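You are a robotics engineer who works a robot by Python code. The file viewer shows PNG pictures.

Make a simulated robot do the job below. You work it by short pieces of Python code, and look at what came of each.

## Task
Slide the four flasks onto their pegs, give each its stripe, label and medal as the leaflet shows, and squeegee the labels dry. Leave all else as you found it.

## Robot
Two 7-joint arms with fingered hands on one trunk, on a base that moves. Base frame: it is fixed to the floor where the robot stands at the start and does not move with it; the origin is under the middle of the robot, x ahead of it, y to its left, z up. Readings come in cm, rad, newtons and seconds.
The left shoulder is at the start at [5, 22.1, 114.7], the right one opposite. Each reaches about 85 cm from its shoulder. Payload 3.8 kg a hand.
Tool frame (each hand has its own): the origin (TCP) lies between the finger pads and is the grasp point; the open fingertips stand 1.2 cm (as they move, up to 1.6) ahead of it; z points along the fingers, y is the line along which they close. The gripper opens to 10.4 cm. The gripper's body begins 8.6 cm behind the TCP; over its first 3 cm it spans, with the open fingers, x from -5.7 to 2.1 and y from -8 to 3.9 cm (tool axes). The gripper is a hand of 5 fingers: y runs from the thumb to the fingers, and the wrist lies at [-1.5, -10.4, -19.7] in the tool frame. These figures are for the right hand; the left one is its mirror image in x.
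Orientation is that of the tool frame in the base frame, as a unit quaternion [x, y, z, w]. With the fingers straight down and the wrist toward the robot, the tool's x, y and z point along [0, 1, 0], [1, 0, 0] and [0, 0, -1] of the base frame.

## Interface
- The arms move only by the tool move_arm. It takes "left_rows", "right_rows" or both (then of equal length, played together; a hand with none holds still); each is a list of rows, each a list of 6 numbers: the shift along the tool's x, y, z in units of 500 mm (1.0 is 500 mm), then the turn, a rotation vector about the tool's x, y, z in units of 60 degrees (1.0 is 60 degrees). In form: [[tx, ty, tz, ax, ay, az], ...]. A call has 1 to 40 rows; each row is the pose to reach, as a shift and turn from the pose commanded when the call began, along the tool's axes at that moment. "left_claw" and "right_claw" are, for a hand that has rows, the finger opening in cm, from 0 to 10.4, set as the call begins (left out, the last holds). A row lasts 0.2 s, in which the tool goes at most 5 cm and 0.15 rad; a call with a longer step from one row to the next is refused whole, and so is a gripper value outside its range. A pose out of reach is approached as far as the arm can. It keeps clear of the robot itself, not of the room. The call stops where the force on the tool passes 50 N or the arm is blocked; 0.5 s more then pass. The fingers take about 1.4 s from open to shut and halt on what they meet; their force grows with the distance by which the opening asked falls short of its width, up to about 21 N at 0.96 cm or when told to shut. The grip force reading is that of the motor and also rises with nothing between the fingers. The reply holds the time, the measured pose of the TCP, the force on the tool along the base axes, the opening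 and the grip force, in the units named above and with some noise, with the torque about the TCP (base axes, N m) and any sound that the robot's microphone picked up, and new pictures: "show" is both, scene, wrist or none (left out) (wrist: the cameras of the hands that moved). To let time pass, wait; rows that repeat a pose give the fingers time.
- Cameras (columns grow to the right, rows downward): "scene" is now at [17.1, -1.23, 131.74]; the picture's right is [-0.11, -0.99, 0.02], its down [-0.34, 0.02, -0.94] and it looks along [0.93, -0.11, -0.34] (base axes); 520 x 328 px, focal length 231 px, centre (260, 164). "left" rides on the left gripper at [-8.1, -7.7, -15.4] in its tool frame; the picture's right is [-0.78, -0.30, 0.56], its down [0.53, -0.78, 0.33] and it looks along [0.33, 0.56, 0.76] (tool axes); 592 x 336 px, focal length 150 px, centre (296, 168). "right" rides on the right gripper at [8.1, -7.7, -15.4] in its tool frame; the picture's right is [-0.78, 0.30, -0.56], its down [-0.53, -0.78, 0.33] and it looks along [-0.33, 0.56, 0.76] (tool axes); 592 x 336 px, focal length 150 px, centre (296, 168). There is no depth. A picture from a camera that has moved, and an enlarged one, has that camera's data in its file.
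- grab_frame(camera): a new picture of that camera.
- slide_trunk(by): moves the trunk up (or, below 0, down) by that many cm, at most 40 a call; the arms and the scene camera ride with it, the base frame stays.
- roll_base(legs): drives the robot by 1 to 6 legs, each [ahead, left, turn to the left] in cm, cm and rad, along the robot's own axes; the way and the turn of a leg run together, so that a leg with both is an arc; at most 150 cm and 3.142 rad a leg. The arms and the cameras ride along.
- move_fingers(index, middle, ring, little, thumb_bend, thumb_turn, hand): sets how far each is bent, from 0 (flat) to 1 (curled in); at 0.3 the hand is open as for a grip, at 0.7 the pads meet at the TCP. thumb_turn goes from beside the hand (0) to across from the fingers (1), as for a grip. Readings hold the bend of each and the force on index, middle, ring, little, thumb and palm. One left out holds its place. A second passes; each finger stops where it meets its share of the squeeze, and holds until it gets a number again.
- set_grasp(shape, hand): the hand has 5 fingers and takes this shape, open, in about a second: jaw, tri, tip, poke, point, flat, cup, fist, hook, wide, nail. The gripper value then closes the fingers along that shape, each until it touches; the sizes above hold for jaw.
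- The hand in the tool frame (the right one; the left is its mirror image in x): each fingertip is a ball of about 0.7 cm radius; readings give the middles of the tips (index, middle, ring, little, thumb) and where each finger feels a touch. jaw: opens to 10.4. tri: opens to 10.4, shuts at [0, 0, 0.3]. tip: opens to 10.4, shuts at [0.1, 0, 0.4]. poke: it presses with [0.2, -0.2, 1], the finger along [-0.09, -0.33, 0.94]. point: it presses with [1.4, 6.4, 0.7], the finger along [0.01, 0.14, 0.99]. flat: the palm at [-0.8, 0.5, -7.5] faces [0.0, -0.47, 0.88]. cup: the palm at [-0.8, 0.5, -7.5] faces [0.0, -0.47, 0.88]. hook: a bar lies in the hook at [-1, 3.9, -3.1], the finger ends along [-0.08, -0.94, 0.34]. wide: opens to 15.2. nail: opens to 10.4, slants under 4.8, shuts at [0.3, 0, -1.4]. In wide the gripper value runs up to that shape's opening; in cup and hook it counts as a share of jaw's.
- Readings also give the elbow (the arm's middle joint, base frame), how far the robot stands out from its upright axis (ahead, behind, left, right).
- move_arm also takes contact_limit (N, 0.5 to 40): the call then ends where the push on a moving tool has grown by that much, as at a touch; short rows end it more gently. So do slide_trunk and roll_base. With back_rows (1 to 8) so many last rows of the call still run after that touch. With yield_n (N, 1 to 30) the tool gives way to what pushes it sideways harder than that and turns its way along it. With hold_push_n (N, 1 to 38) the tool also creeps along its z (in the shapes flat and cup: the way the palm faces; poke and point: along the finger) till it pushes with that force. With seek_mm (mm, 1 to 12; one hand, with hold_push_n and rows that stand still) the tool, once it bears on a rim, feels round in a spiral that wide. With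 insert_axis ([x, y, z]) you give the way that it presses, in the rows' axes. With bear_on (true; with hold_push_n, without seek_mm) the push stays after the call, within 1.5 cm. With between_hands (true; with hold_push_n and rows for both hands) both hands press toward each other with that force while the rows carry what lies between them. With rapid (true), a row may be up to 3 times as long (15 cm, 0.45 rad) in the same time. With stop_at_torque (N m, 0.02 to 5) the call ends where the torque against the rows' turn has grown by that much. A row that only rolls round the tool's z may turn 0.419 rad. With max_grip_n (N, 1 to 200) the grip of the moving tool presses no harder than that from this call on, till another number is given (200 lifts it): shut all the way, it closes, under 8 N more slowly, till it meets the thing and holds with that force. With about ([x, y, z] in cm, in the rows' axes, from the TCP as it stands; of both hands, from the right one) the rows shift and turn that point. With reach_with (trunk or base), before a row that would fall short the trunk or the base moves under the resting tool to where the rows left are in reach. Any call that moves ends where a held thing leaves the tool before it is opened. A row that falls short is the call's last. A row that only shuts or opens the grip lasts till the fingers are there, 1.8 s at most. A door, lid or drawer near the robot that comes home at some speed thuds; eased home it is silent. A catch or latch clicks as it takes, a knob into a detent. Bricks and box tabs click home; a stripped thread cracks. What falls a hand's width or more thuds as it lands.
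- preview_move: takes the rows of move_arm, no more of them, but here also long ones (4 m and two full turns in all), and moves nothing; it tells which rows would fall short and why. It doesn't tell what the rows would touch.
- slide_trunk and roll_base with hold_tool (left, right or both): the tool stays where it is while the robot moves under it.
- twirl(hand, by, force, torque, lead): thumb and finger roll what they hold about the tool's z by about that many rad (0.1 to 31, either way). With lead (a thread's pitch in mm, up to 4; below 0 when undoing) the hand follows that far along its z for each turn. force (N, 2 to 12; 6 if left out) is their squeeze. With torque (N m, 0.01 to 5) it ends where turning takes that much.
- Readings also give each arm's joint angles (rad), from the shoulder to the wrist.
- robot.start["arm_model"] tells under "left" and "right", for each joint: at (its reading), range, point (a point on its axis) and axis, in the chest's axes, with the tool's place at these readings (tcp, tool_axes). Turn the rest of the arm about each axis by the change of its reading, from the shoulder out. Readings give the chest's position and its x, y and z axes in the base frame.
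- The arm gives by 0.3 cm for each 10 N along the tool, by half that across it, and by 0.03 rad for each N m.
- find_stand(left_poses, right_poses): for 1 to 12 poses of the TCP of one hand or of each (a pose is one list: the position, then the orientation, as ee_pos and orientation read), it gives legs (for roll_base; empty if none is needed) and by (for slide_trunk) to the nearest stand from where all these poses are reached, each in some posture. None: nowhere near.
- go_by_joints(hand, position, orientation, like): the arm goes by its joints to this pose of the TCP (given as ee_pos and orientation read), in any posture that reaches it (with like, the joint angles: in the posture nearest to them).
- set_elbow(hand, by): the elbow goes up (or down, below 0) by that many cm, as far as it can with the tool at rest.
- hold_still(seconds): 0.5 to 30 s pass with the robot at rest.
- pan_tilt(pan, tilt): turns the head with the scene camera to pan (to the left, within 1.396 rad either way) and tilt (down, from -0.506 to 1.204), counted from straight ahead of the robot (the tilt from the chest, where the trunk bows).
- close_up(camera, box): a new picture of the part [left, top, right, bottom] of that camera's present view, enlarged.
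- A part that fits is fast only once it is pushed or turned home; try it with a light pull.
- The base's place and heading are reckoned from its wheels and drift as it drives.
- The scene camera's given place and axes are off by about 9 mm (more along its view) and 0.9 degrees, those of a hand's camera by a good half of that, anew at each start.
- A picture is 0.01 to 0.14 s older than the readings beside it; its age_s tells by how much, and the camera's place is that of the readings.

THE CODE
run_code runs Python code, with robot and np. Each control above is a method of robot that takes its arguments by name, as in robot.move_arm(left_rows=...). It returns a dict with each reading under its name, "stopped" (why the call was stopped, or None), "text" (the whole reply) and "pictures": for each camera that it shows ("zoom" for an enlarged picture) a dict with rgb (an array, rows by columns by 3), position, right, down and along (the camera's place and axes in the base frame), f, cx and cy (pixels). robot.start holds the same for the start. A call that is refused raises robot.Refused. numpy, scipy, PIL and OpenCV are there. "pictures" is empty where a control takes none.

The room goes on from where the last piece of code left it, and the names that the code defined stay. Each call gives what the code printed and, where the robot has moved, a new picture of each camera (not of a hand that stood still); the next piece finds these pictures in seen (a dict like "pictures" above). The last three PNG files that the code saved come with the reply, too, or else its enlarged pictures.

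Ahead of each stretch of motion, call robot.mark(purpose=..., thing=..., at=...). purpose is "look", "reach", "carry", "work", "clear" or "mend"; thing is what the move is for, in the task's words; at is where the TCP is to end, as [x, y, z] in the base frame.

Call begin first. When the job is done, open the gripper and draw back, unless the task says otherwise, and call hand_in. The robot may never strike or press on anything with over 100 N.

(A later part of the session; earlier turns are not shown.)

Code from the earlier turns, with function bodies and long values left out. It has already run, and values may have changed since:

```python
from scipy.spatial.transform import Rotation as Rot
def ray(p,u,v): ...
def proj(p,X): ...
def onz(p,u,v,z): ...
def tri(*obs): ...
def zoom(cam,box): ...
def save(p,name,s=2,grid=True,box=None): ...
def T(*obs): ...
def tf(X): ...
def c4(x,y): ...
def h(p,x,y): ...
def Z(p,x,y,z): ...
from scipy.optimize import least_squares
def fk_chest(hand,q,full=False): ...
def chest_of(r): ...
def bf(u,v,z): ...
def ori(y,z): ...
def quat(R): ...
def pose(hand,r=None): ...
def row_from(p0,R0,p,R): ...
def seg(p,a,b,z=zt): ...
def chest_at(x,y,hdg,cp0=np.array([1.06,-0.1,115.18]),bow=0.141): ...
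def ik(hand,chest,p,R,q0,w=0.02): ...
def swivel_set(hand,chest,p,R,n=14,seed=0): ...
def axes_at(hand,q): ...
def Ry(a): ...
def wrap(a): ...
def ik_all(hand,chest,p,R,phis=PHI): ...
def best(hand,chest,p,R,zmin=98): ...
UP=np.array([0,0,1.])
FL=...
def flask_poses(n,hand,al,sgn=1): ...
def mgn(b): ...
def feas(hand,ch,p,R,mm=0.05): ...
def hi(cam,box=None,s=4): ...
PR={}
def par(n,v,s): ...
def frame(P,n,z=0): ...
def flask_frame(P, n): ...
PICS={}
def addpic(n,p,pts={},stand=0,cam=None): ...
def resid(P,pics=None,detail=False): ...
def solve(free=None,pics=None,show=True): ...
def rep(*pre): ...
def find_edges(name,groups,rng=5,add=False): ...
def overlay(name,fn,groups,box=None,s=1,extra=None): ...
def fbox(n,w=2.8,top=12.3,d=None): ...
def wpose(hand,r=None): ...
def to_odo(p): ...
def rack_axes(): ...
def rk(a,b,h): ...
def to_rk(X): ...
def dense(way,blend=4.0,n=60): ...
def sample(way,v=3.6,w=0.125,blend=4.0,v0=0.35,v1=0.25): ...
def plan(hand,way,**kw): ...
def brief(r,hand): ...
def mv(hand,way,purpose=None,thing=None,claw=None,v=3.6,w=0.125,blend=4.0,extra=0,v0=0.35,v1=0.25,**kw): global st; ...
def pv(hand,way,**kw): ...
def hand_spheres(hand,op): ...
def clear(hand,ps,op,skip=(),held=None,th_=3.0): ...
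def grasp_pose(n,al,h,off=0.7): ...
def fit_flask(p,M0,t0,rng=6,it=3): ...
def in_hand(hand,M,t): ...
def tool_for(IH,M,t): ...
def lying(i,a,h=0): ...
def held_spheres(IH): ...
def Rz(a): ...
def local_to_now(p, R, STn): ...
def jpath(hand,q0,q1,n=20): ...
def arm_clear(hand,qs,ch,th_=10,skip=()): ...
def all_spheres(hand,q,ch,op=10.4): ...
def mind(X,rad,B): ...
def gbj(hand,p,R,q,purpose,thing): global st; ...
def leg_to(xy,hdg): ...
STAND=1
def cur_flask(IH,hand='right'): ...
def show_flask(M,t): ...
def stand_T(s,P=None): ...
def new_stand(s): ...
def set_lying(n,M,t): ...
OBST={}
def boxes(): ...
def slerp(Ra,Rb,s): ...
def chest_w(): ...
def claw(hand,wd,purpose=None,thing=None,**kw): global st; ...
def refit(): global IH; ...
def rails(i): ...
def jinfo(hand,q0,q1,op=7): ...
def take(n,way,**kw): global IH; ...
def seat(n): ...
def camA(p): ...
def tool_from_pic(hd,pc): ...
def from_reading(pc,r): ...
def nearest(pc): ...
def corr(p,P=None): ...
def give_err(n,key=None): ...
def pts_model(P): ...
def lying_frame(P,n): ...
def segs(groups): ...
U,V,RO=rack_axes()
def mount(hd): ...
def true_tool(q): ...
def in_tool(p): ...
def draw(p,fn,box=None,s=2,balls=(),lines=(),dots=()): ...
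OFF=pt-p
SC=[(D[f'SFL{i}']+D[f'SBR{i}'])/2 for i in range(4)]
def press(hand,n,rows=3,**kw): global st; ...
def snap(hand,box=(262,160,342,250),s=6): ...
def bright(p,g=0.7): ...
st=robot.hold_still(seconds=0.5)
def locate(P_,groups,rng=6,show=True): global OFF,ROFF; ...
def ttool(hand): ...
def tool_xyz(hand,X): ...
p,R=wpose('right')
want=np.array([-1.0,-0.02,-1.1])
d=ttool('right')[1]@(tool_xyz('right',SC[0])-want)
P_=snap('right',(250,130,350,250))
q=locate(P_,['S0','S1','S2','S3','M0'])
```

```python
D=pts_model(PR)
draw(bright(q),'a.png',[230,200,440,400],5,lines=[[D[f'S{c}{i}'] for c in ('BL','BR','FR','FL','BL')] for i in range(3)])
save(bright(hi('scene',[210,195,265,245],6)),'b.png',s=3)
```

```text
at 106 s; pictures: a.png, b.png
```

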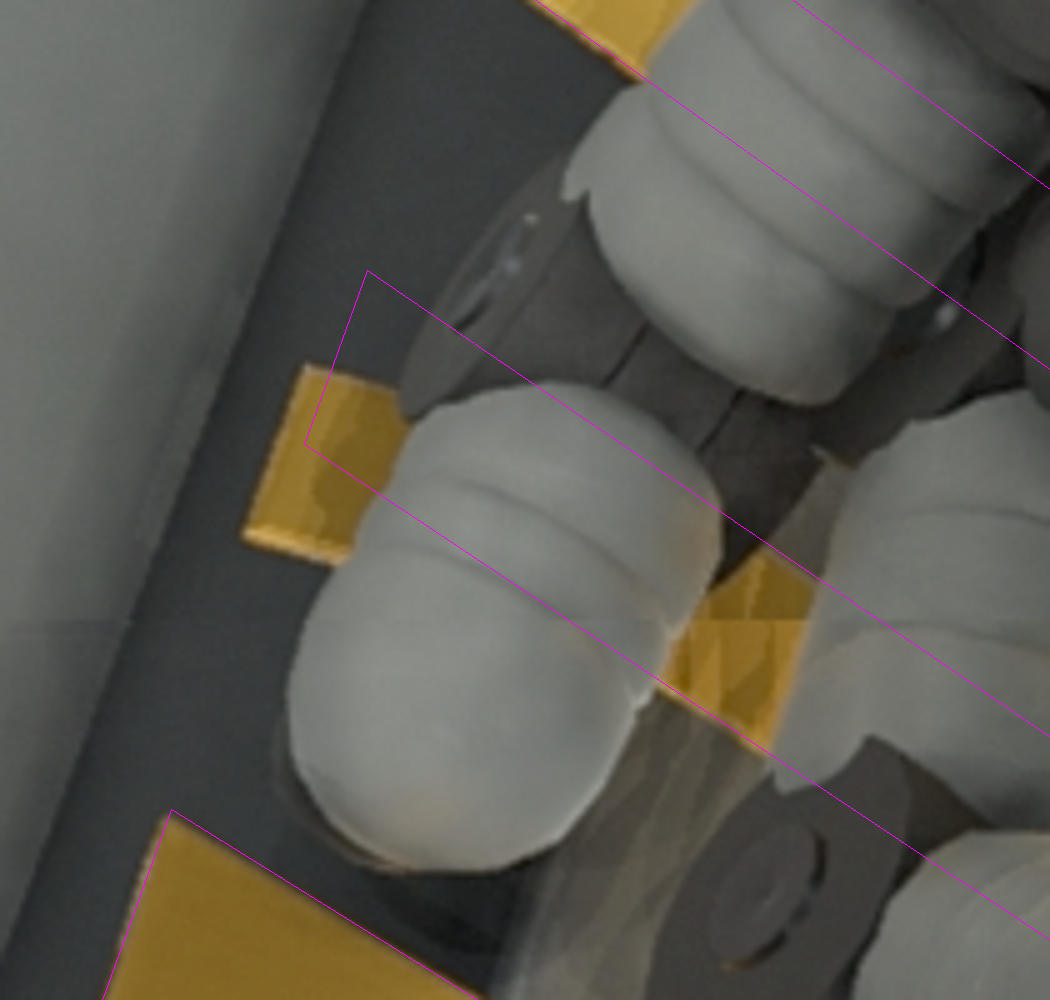

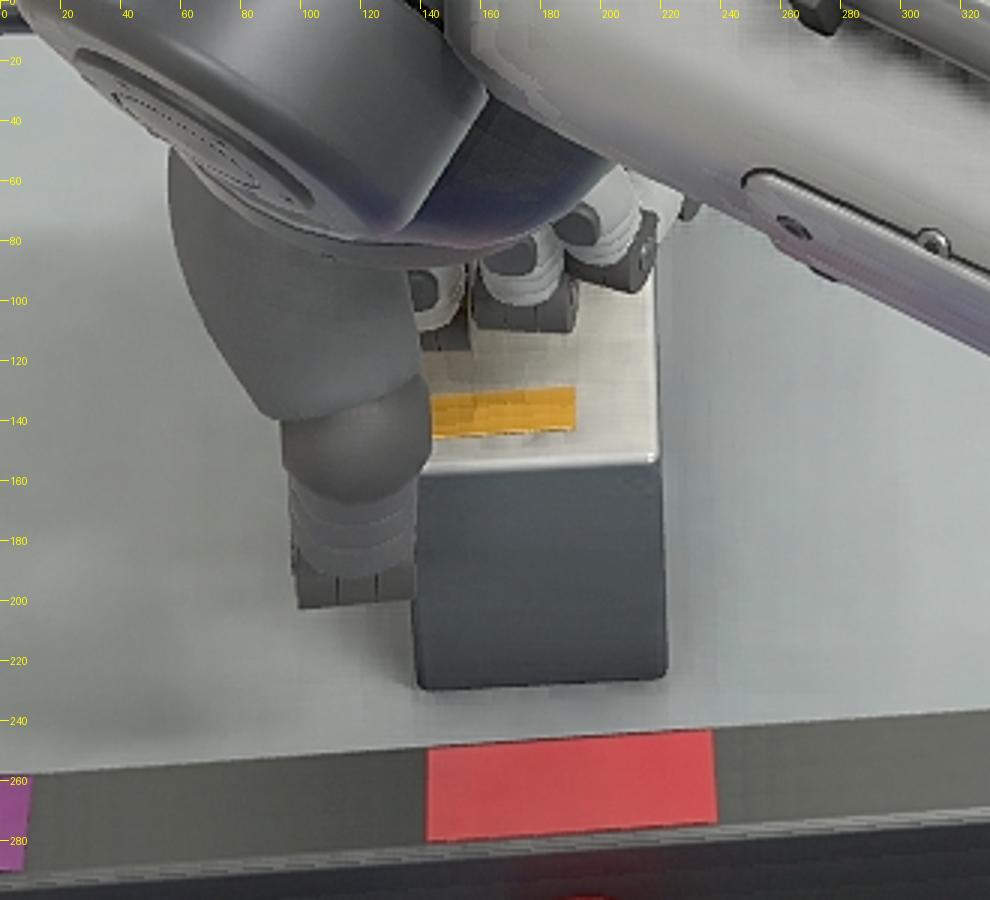

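```python
robot.mark(purpose='reach',thing='stripe',at=st['right_ee_pos'])
st=robot.move_arm(right_rows=[[0]*6]*5,right_claw=0,max_grip_n=5); brief(st,'right'); print(st['right_fingertips'])
P_=snap('right',(250,130,350,250)); q=locate(P_,['S2','S3','M0']); draw(bright(q),'a.png',[200,200,460,500],4,lines=[[D[f'S{c}{i}'] for c in ('BL','BR','FR','FL','BL')] for i in range(3)])
```

```text
t=107.7 stop=None right rk=[8.23 7.84 3.91] F=[0.4, -0.2, 1.2] T=[0.01, 0.0, 0.04] w=0.27 gf=2.9 ff=[7.0, 0.1, 0.1, 0.0, 2.4, 0.1] el=[ 44. -34. 110.] q=[1.079, 0.131, -1.127, 1.218, 0.414, -1.3, 0.986]
   | left_mean force: [-0.02, -0.12, 0.0]
   | right_mean force: [0.05, 0.71, 1.02]
   | right_touch: [[0.41, 0.31, -0.83], -, -, -, [0.41, -0.58, -0.73]]
   | right joints allow a turn about the tool's z of: [0.873, -1.571]
[[0.36, 0.73, -1.41], [-0.89, -0.26, -5.33], [-2.45, -0.6, -6.16], [-3.54, -0.67, -6.74], [0.31, -1.06, -1.46]]
locate 22 rms 0.23 true [8.06 7.76 3.92] off [-0.17 -0.08  0.01] [-0.003  0.003  0.001]
at 108 s; pictures: scene, right, a.png
```

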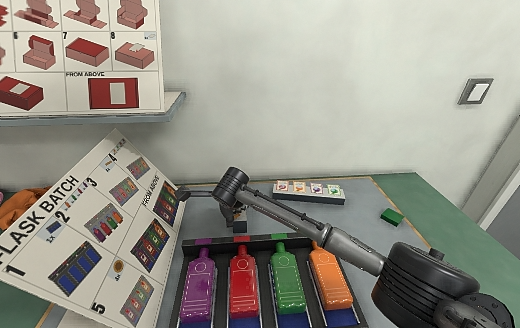

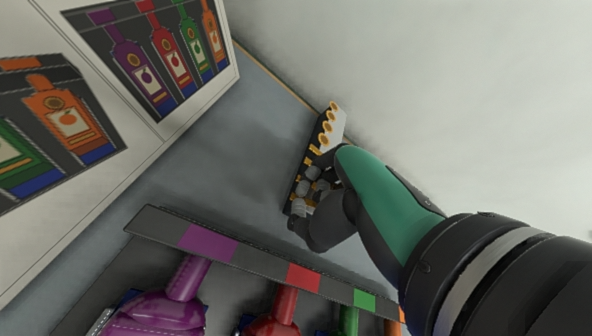

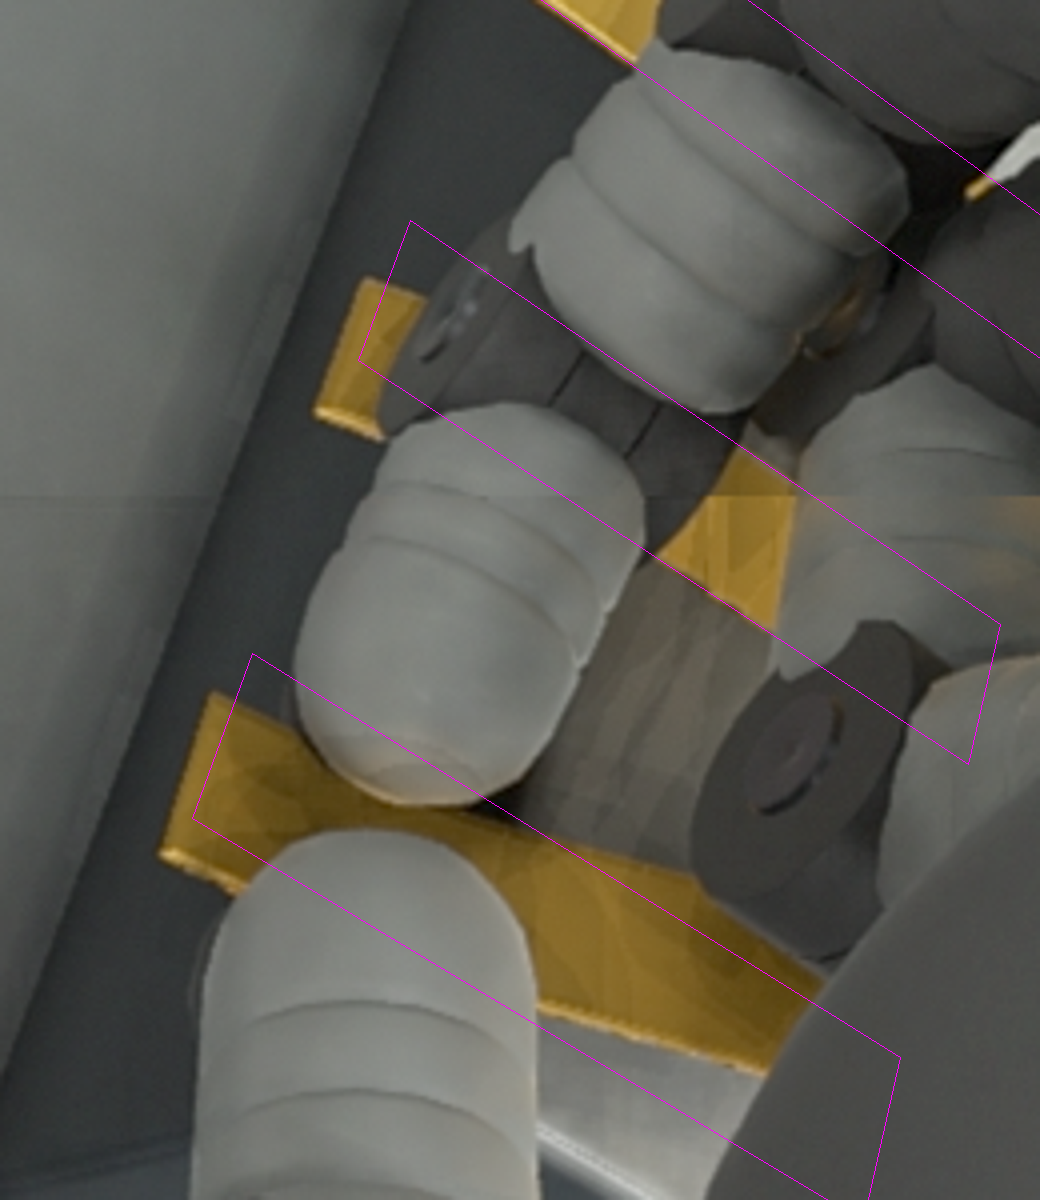

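```python
p,R=wpose('right')
mv('right',[(p+UP*3.5,R)],'carry','stripe',v=0.6,v0=0.5,v1=0.6); print(st['right_fingertips'])
P_=snap('right',(250,130,350,250)); q=locate(P_,['S2','S3','M0','M1']); draw(bright(q),'a.png',[150,200,460,550],3.5,lines=[[D[f'S{c}{i}'] for c in ('BL','BR','FR','FL','BL')] for i in range(3)])
save(bright(hi('scene',[205,185,265,245],6)),'b.png',s=3)
```

```text
t=109.5 stop=None right rk=[8.1  7.66 7.5 ] F=[0.2, -1.0, -0.1] T=[-0.03, -0.01, -0.02] w=0.27 gf=2.7 ff=[6.0, 0.0, 0.1, 0.1, 2.2, 0.1] el=[ 45. -34. 111.] q=[1.117, 0.138, -1.093, 1.267, 0.44, -1.375, 0.965]
   | right_touch: [[0.45, 0.3, -0.85], -, -, -, [0.45, -0.59, -0.76]]
   | right joints allow a turn about the tool's z of: [1.047, -1.571]
   rows 7 err [-0.13 -0.19  0.09] [ 0. -0.  0.]
[[0.36, 0.73, -1.41], [-0.89, -0.26, -5.33], [-2.45, -0.6, -6.16], [-3.54, -0.67, -6.74], [0.31, -1.06, -1.46]]
locate 38 rms 0.19 true [8.03 7.7  7.49] off [-0.07  0.05 -0.01] [-0.004  0.002  0.001]
at 110 s; pictures: scene, right, a.png, b.png
```

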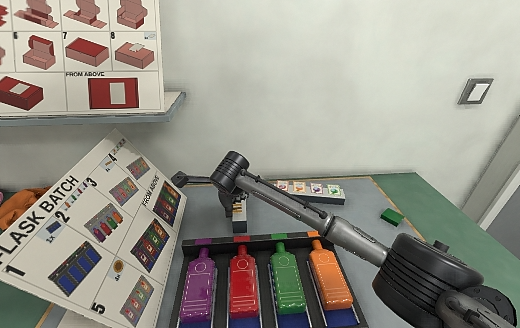

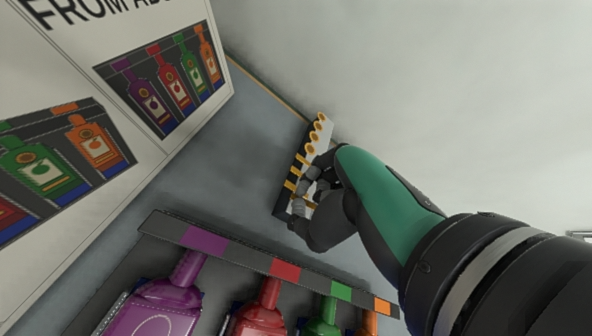

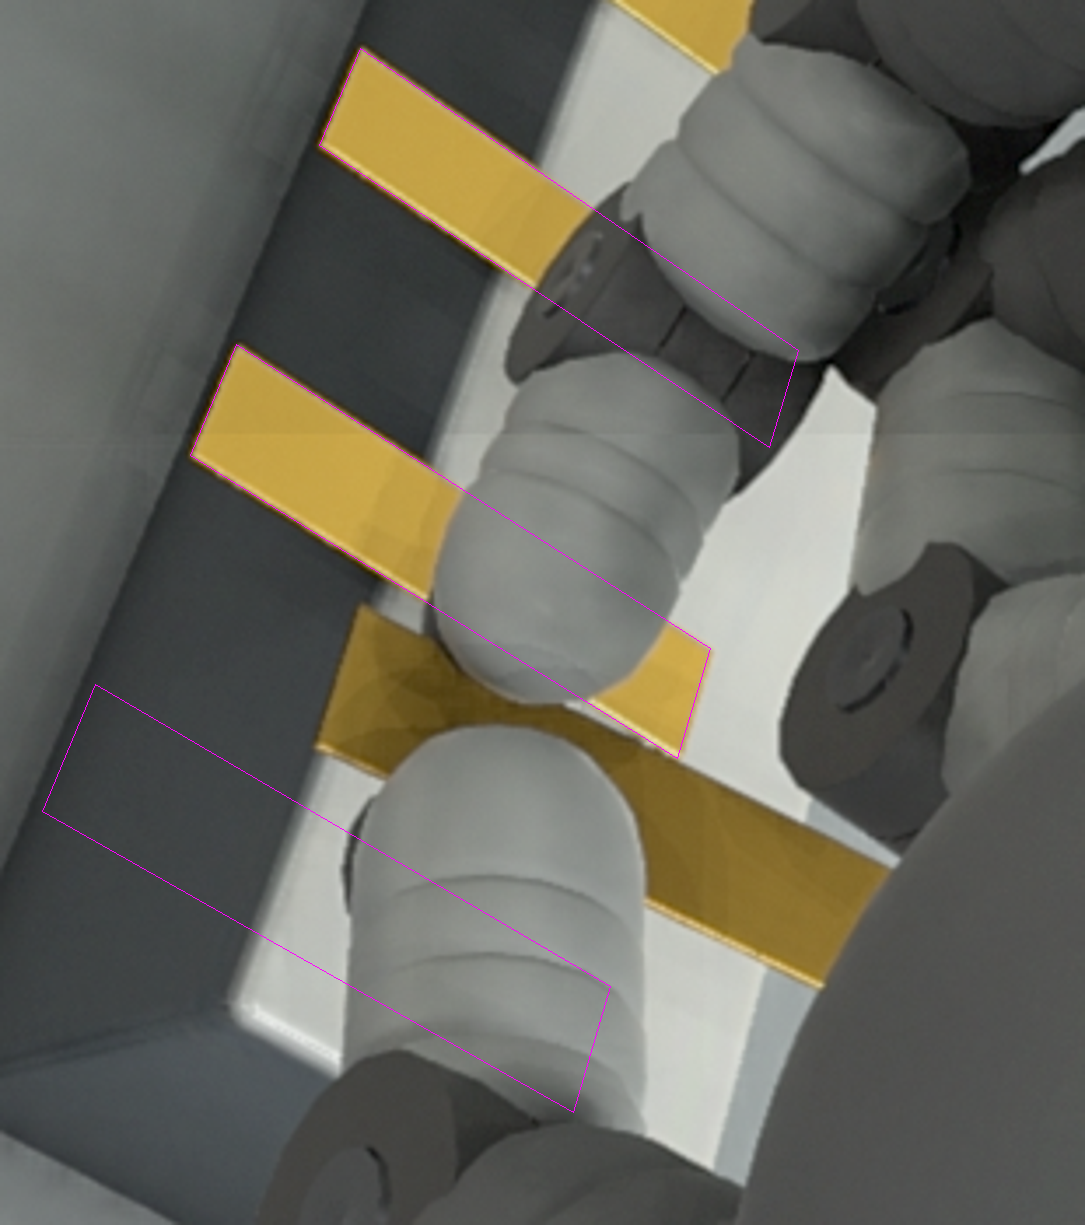

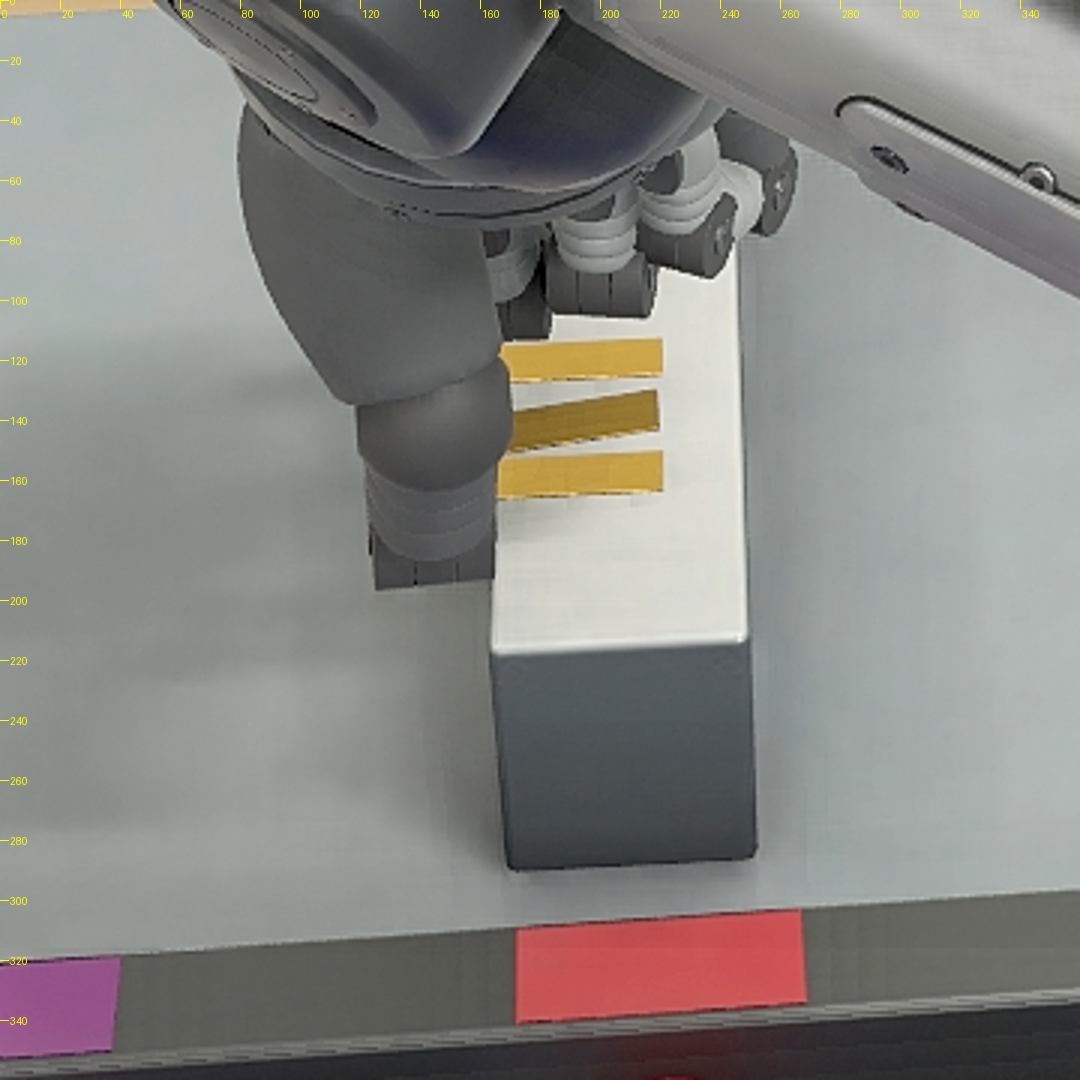

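```python
PS=dict(hi('scene',[185,185,305,255],6),stand=STAND); qs=locate(PS,['t0','t1','t2','S1','S2'])
def fit_plate(obs,hl,hw,M0,t0,prior=(.3,.3,.3,1,1,1)):
    """plate axes: x long (left), y across (far), z = tool z (down). obs: (pic, name, px); name corner 'BL'.. or edge 'B','F','L','R'"""
    C={'BL':(hl,hw,0),'FL':(hl,-hw,0),'BR':(-hl,hw,0),'FR':(-hl,-hw,0)}; E={'B':('BL','BR'),'F':('FL','FR'),'L':('BL','FL'),'R':('BR','FR')}
    def f(x):
        M=M0@Rot.from_rotvec(x[:3]).as_matrix(); t=t0+x[3:]; r=[]
        for q,n,px in obs:
            if n in C: r+=list(proj(q,t+M@C[n])-px)
            else:
                A,B=[proj(q,t+M@C[k]) for k in E[n]]; d=(B-A)/np.linalg.norm(B-A); r.append(d[0]*(px[1]-A[1])-d[1]*(px[0]-A[0]))
        return np.concatenate([np.array(r)/0.5,x/np.array(prior)])
    s=least_squares(f,np.zeros(6)); x=s.x; sd=np.sqrt(np.diag(np.linalg.inv(s.jac.T@s.jac)))
    print('plate rms',np.sqrt((s.fun[:-6]**2).mean()).round(2)*0.5,'sd',np.degrees(sd[:3]).round(1),sd[3:].round(2))
    return M0@Rot.from_rotvec(x[:3]).as_matrix(),t0+x[3:]
wp=lambda x,y:np.array([150+x/3.5,200+y/3.5]); sp=lambda x,y:np.array([120+x/3,y/3])
obs=[(q,'BL',wp(360,603)),(q,'FL',wp(317,744)),(q,'B',wp(888,868)),(q,'B',wp(680,757)),(q,'F',wp(823,984)),(q,'F',wp(648,899)),(qs,'BR',sp(657,390)),(qs,'FR',sp(659,428)),(qs,'B',sp(512,410)),(qs,'F',sp(510,450))]
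pt,Rt=ttool('right'); M,t=fit_plate(obs,2.195,0.44,Rt,pt+Rt@[-1.05,-0.1,-1])
SH=(Rt.T@M,Rt.T@(t-pt)); print(np.degrees(Rot.from_matrix(SH[0]).as_rotvec()),SH[1],'ends',SH[1]+SH[0]@[2.2,0,0],SH[1]-SH[0]@[2.2,0,0])
```

```text
plate rms 0.47 sd [1.  0.7 0.4] [0.01 0.01 0.02]
[ 1.741 -5.775 -2.441] [-1.018 -0.073 -1.014] ends [ 1.169 -0.169 -0.794] [-3.205  0.024 -1.234]
at 110 s; pictures: 583_zoom.png, 584_zoom.png, 585_zoom.png
```

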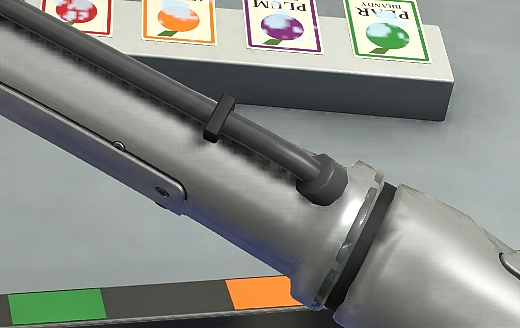

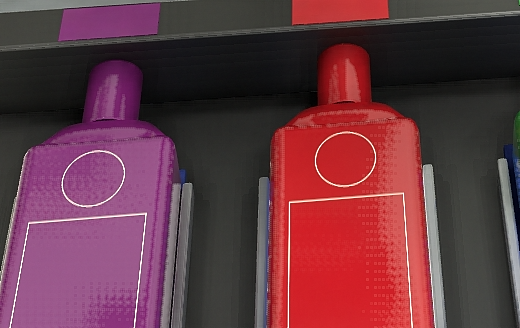

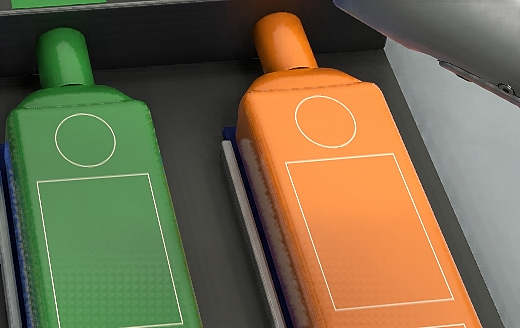

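```python
def target(n,kind):
    M,t=lying_frame(PR,n); g=lambda k:PR['f.'+k]; zc={'s':(g('s0')+g('s1'))/2,'l':(g('l0')+g('l1'))/2,'m':g('mc')}[kind]
    return np.stack([-M[:,1],M[:,2],-M[:,0]],1), t+M@[g('d'),0,zc]
for n in FL: OBST[n]=lying_frame(PR,n)
def stripe_pose(n,h,tilt=4):
    """tool pose with the stripe's free end h above the face, sloping up by tilt toward the held end"""
    Mt,ct=target(n,'s'); M=Mt@Ry(np.radians(tilt)); end=ct-Mt[:,0]*2.195+UP*(h+0.06); c=end+M[:,0]*2.195
    assert (M[:,0]@UP)*tilt>=0
    return tool_for(SH,M,c)
ph,Rh=stripe_pose('orange',1.2)
robot.mark(purpose='carry',thing='stripe',at=[float(x) for x in to_odo(ph).round(1)])
st=robot.slide_trunk(by=5); brief(st,'right')
p,R=wpose('right'); way=[(ph+UP*2.5+U*2,Rh,2),(ph,Rh)]
ps=pv('right',way); clear('right',ps,1.5,th_=2); pv('right',way+[stripe_pose('orange',-0.3)]); print(feas('right',chest_w(),ph,Rh))
```

```text
t=110.7 stop=None right rk=[ 8.33  7.62 12.49] F=[0.0, -0.1, 1.2] T=[-0.01, 0.01, 0.01] w=0.27 gf=2.4 ff=[5.0, 0.0, 0.0, 0.0, 2.0, 0.0] el=[ 42. -30. 112.] q=[0.883, -0.045, -0.723, 1.216, 0.108, -1.408, 0.712]
   | right_touch: [[0.39, 0.18, -0.81], -, -, -, [0.44, -0.59, -0.86]]
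12 rows: every row is in reach
clearance {'orange': (-0.8, 11, [-1.1, 1.5, 0.4]), 'beds': (1.8, 11, [-1.1, 1.5, 0.4])}
12 rows: every row is in reach
k0 [-20,110] best 0.19@-10 q=[-0.3 -0.2  0.1  2.3  0.1 -1.3 -0.1] el=[ 12. -28. 101.]
     k1 [60,95] best 0.07@75 q=[ 0.3  1.2 -0.8  2.3 -2.8  1.  -1.9] el=[ 23. -59. 117.]
     k2 [125,140] best 0.15@135 q=[-1.   2.4  0.3  2.3  0.2 -0.8  2.4] el=[ 38. -52. 138.]
at 111 s; pictures: scene, right, left
```

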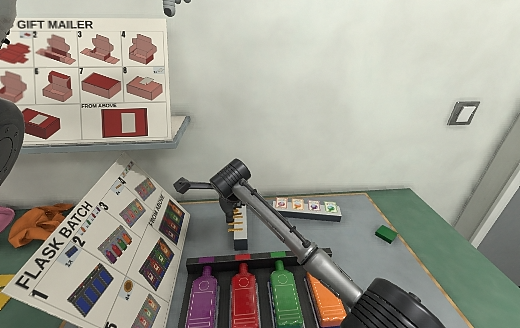

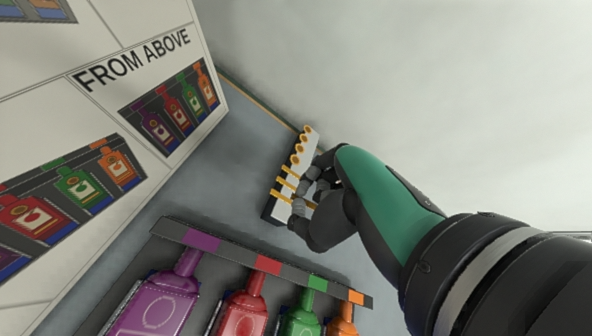

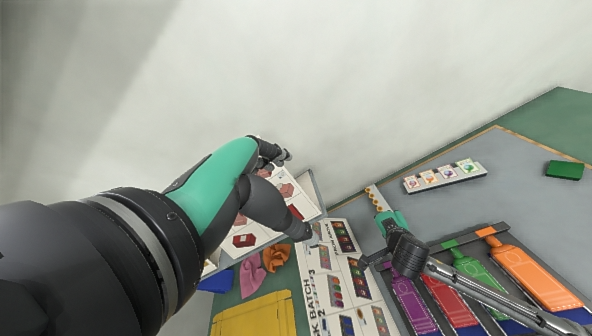

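```python
mv('right',way,'carry','stripe',v1=0.15)
def plate_lines(M,t,hl,hw): return [t+M@c for c in ((hl,hw,0),(hl,-hw,0),(-hl,-hw,0),(-hl,hw,0),(hl,hw,0))]
def held_world(SH,hand='right'): p,R=ttool(hand); return R@SH[0],p+R@SH[1]
def rel(n,kind,M,t):
    Mt,ct=target(n,kind); print('vs target (left,far,down):',((t-ct)@Mt).round(2),'rot deg',np.degrees(Rot.from_matrix(Mt.T@M).as_rotvec()).round(1))
P_=snap('right',(190,100,400,270),5); q=locate(P_,['_orange','_green','_red','t1','t2']); M,t=held_world(SH); rel('orange','s',M,t)
draw(bright(q),'a.png',None,1.3,lines=[plate_lines(M,t,2.195,.44),plate_lines(*target('orange','s'),2.1,.396)])
```

```text
t=113.5 stop=None right rk=[-14.49 -12.87   5.17] F=[-0.2, -0.3, -0.8] T=[0.01, -0.03, -0.02] w=0.02 gf=2.8 ff=[0.0, 0.0, 0.1, 0.0, 0.1, 0.0] el=[ 18. -55. 110.] q=[-0.094, 0.885, -0.389, 2.33, 0.321, -1.164, 0.953]
   | right joints allow a turn about the tool's z of: [1.047, -4.014]
   rows 12 err [-0.14  0.28  0.23] [-0.005  0.003 -0.006]
locate 68 rms 0.15 true [-14.62 -12.88   5.2 ] off [-0.13 -0.    0.02] [-0.    -0.     0.001]
vs target (left,far,down): [ 0.28 -0.27 -1.67] rot deg [0.3 3.8 0.3]
at 114 s; pictures: scene, right, a.png
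```

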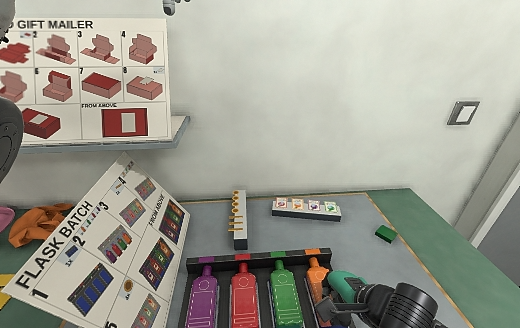

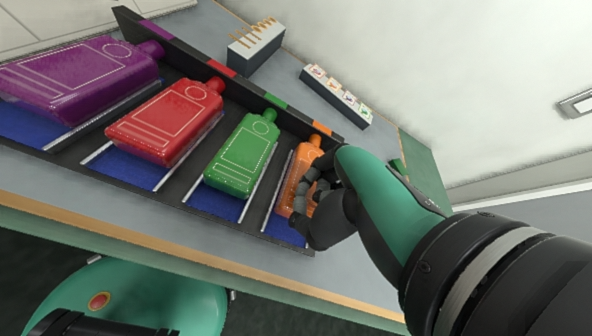

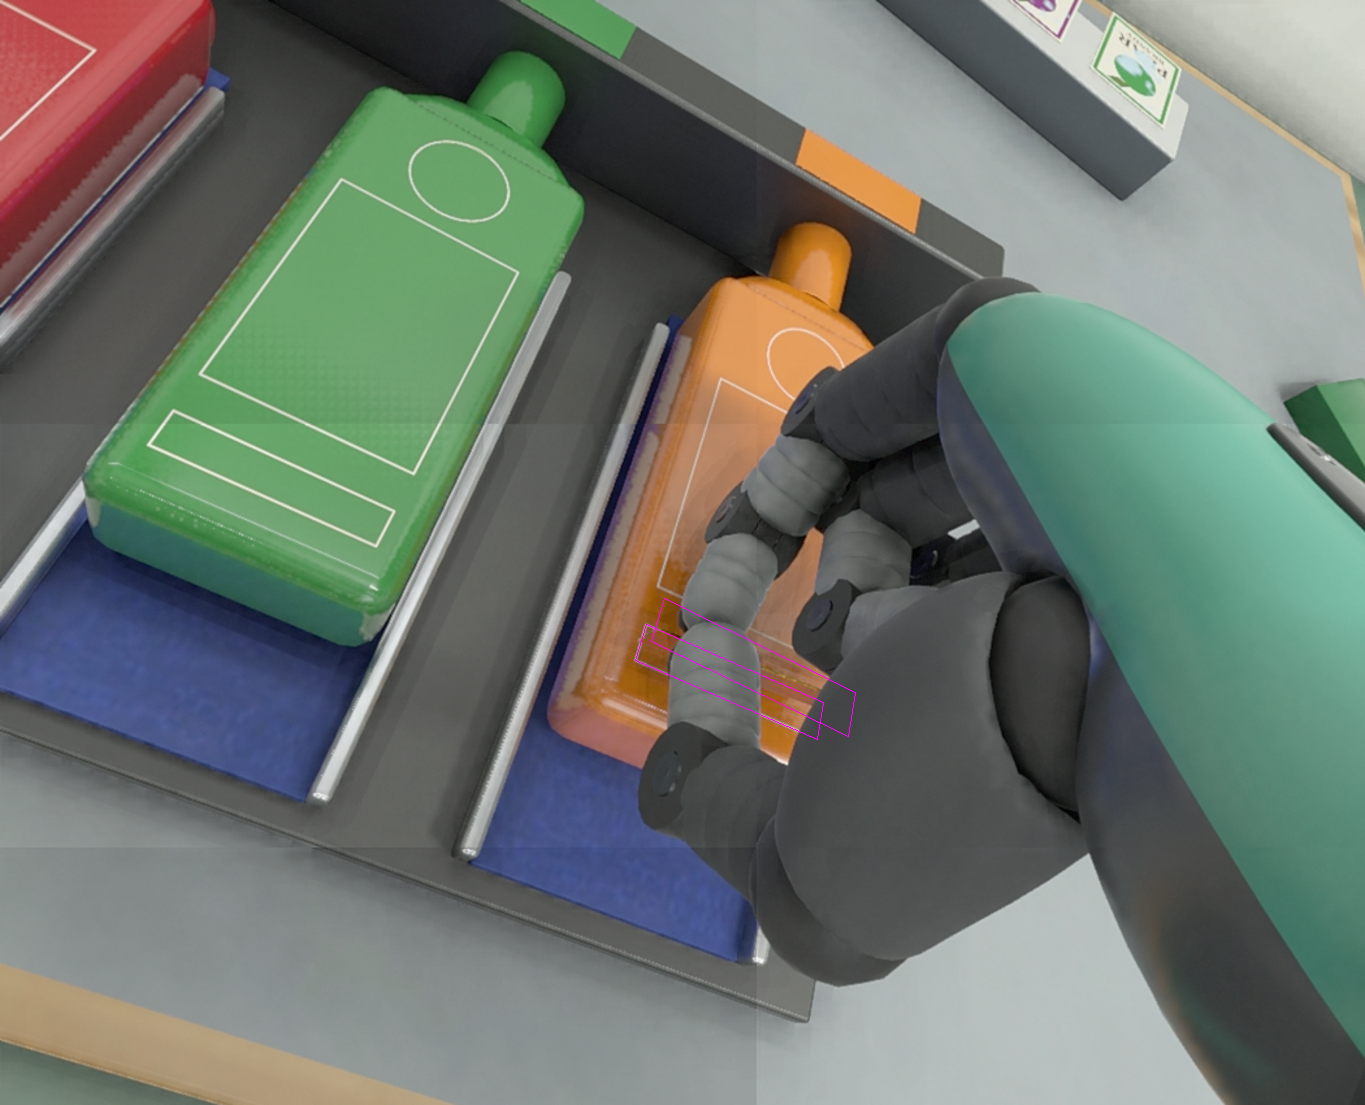

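```python
save(bright(snap('right',(270,170,340,240),6)),'a.png',s=2.5)
save(hi('left',[350,150,592,336],5),'b.png',s=1.1)
save(hi('scene',[170,180,420,328],5),'c.png',s=1.1)
```

```text
at 114 s; pictures: a.png, b.png, c.png
```

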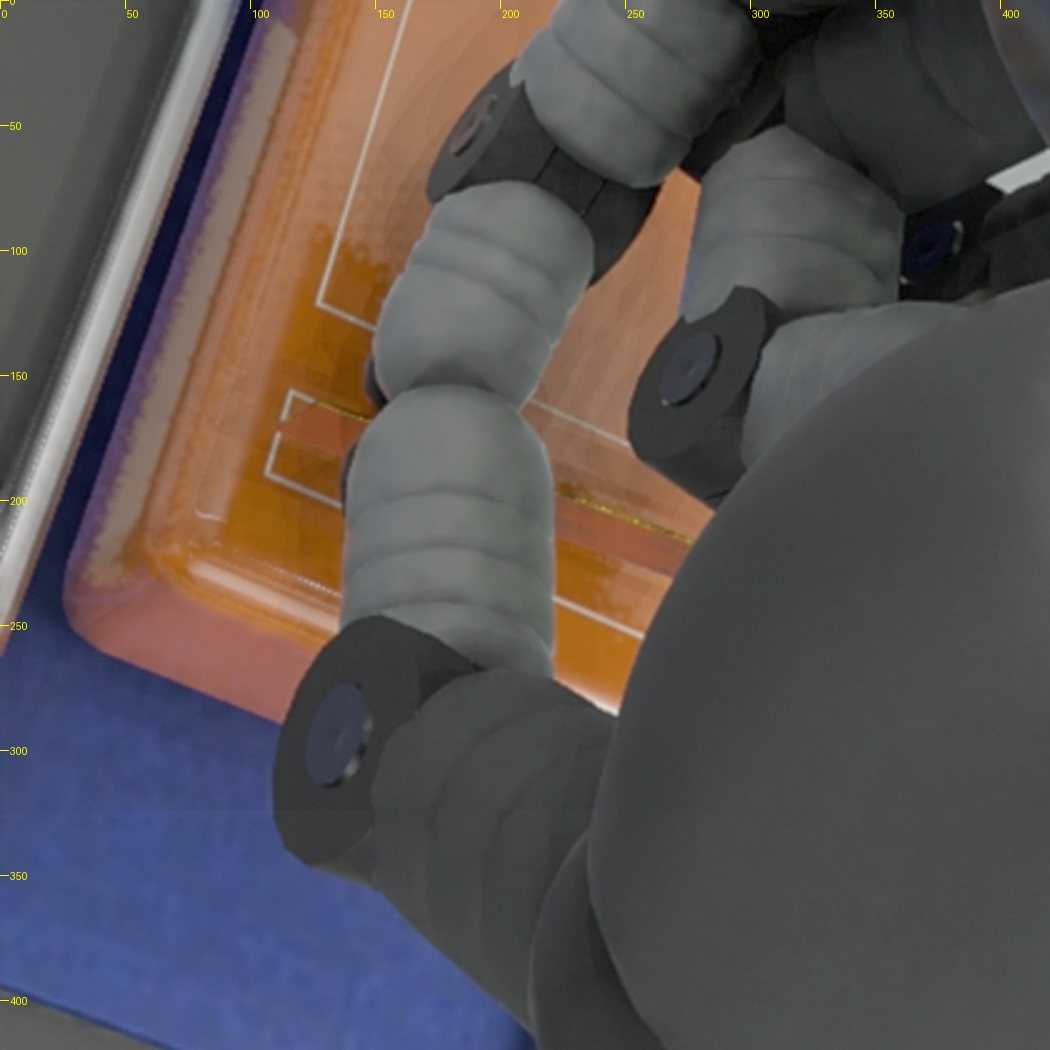

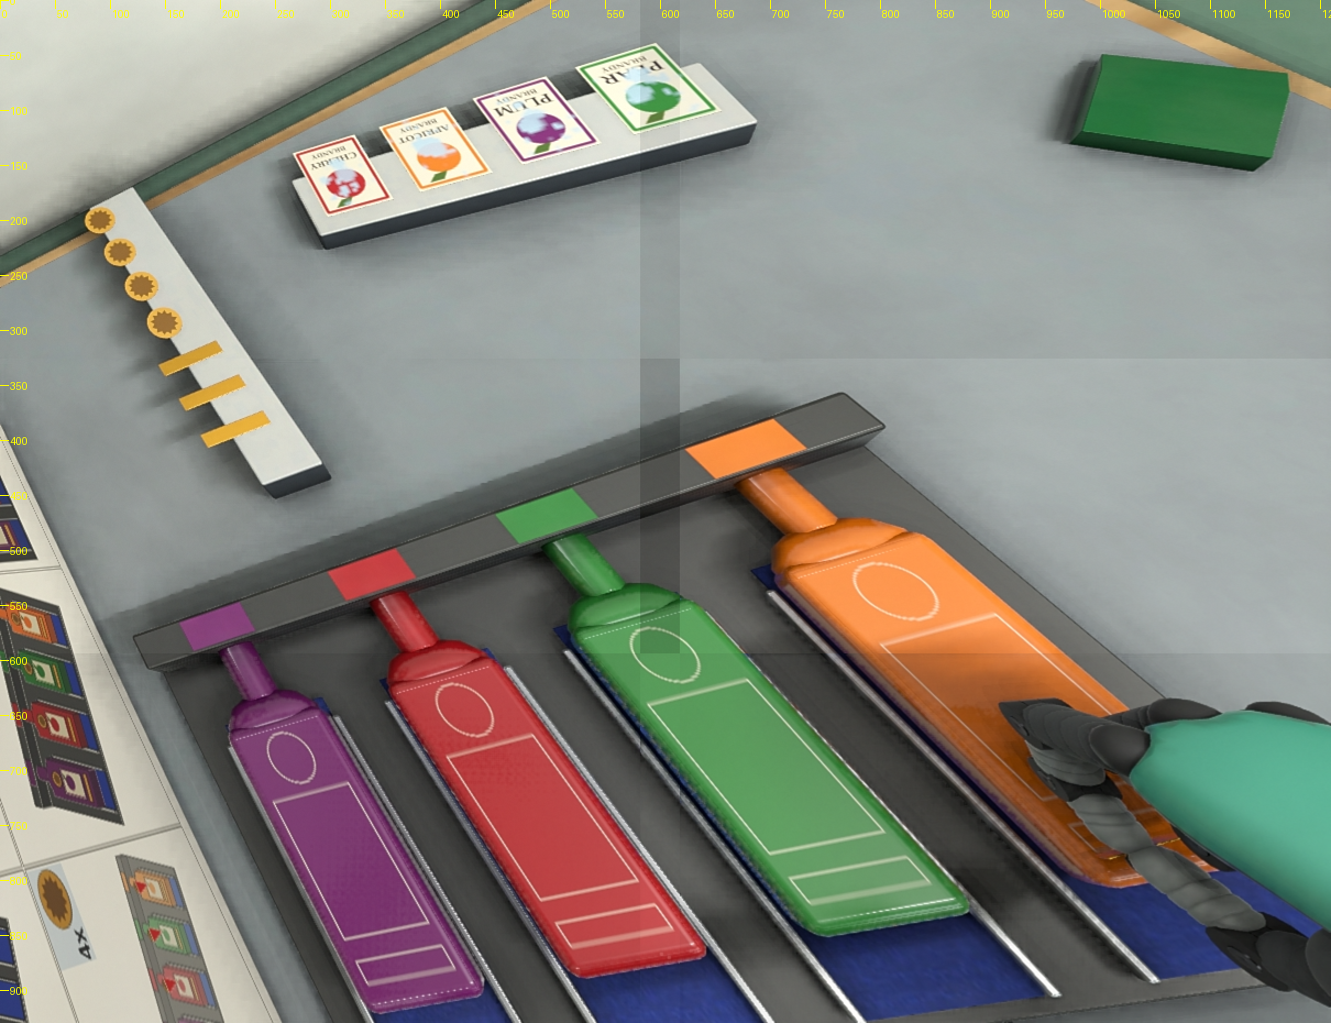

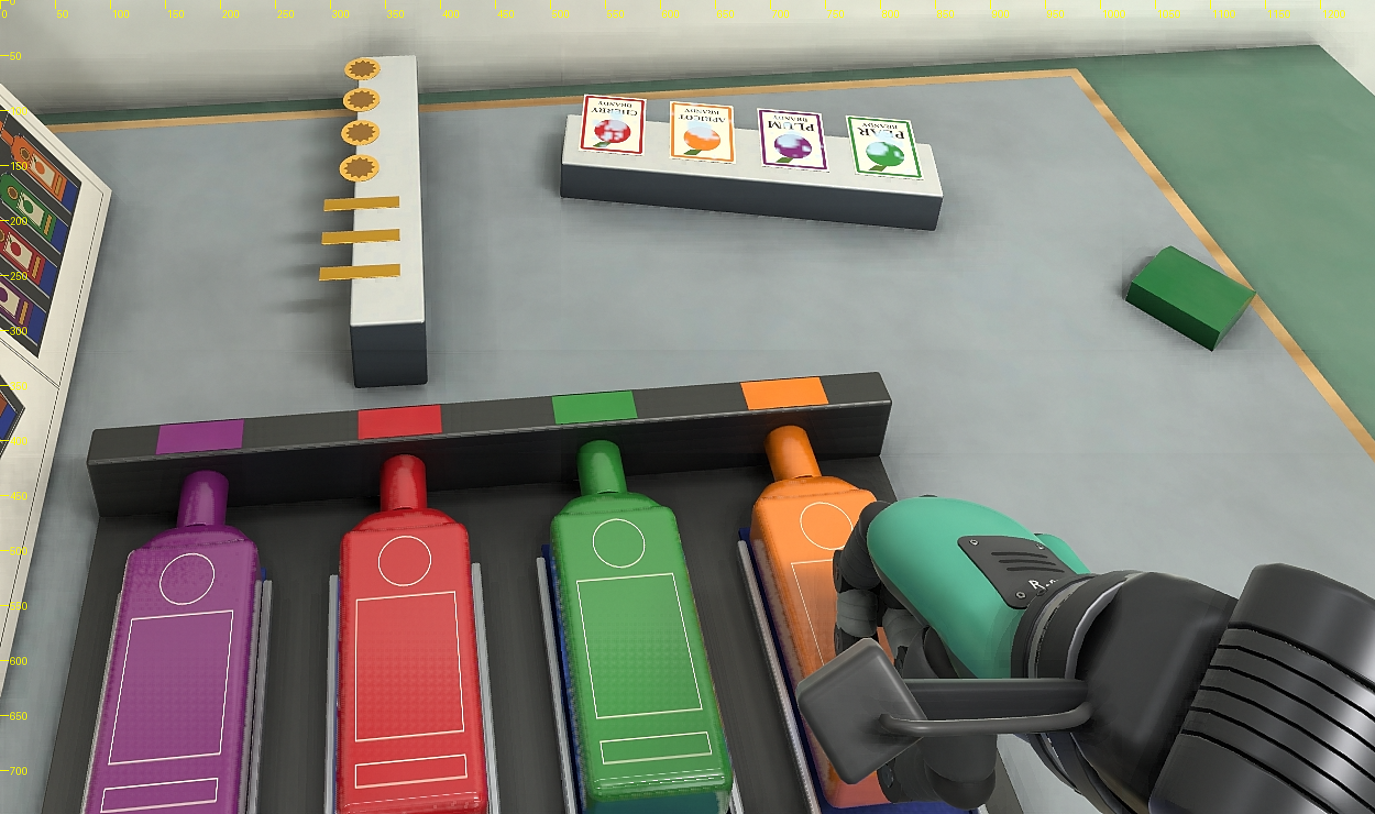

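```python
PL=dict(hi('left',[450,240,592,336],6),stand=STAND); ql=locate(PL,['_green','_orange'],show=False)
PW=snap('right',(190,100,400,270),6); qw=locate(PW,['_orange','_green','_red','t1','t2'])
draw(bright(ql),'a.png',[540,330,740,470],6); draw(bright(qw),'b.png',[560,540,800,720],5)
st=robot.hold_still(seconds=0.5); brief(st,'right'); print(st['right_fingertips'])
```

```text
locate 67 rms 0.18 true [-14.62 -12.88   5.2 ] off [-0.13 -0.    0.02] [-0.    -0.     0.001]
t=114.0 stop=None right rk=[-14.49 -12.88   5.17] F=[1.1, -0.2, -0.1] T=[-0.02, 0.01, -0.01] w=0.02 gf=3.0 ff=[0.0, 0.0, 0.0, 0.0, 0.1, 0.0] el=[ 18. -55. 110.] q=[-0.093, 0.885, -0.389, 2.33, 0.323, -1.164, 0.951]
   | left_mean force: [-0.23, -0.2, -0.14]
   | right_mean force: [0.26, -0.23, -0.53]
[[0.45, 0.44, -1.41], [-0.89, -0.26, -5.33], [-2.48, -0.65, -6.06], [-3.62, -0.73, -6.72], [0.25, -0.88, -1.6]]
at 114 s; pictures: scene, a.png, b.png
```

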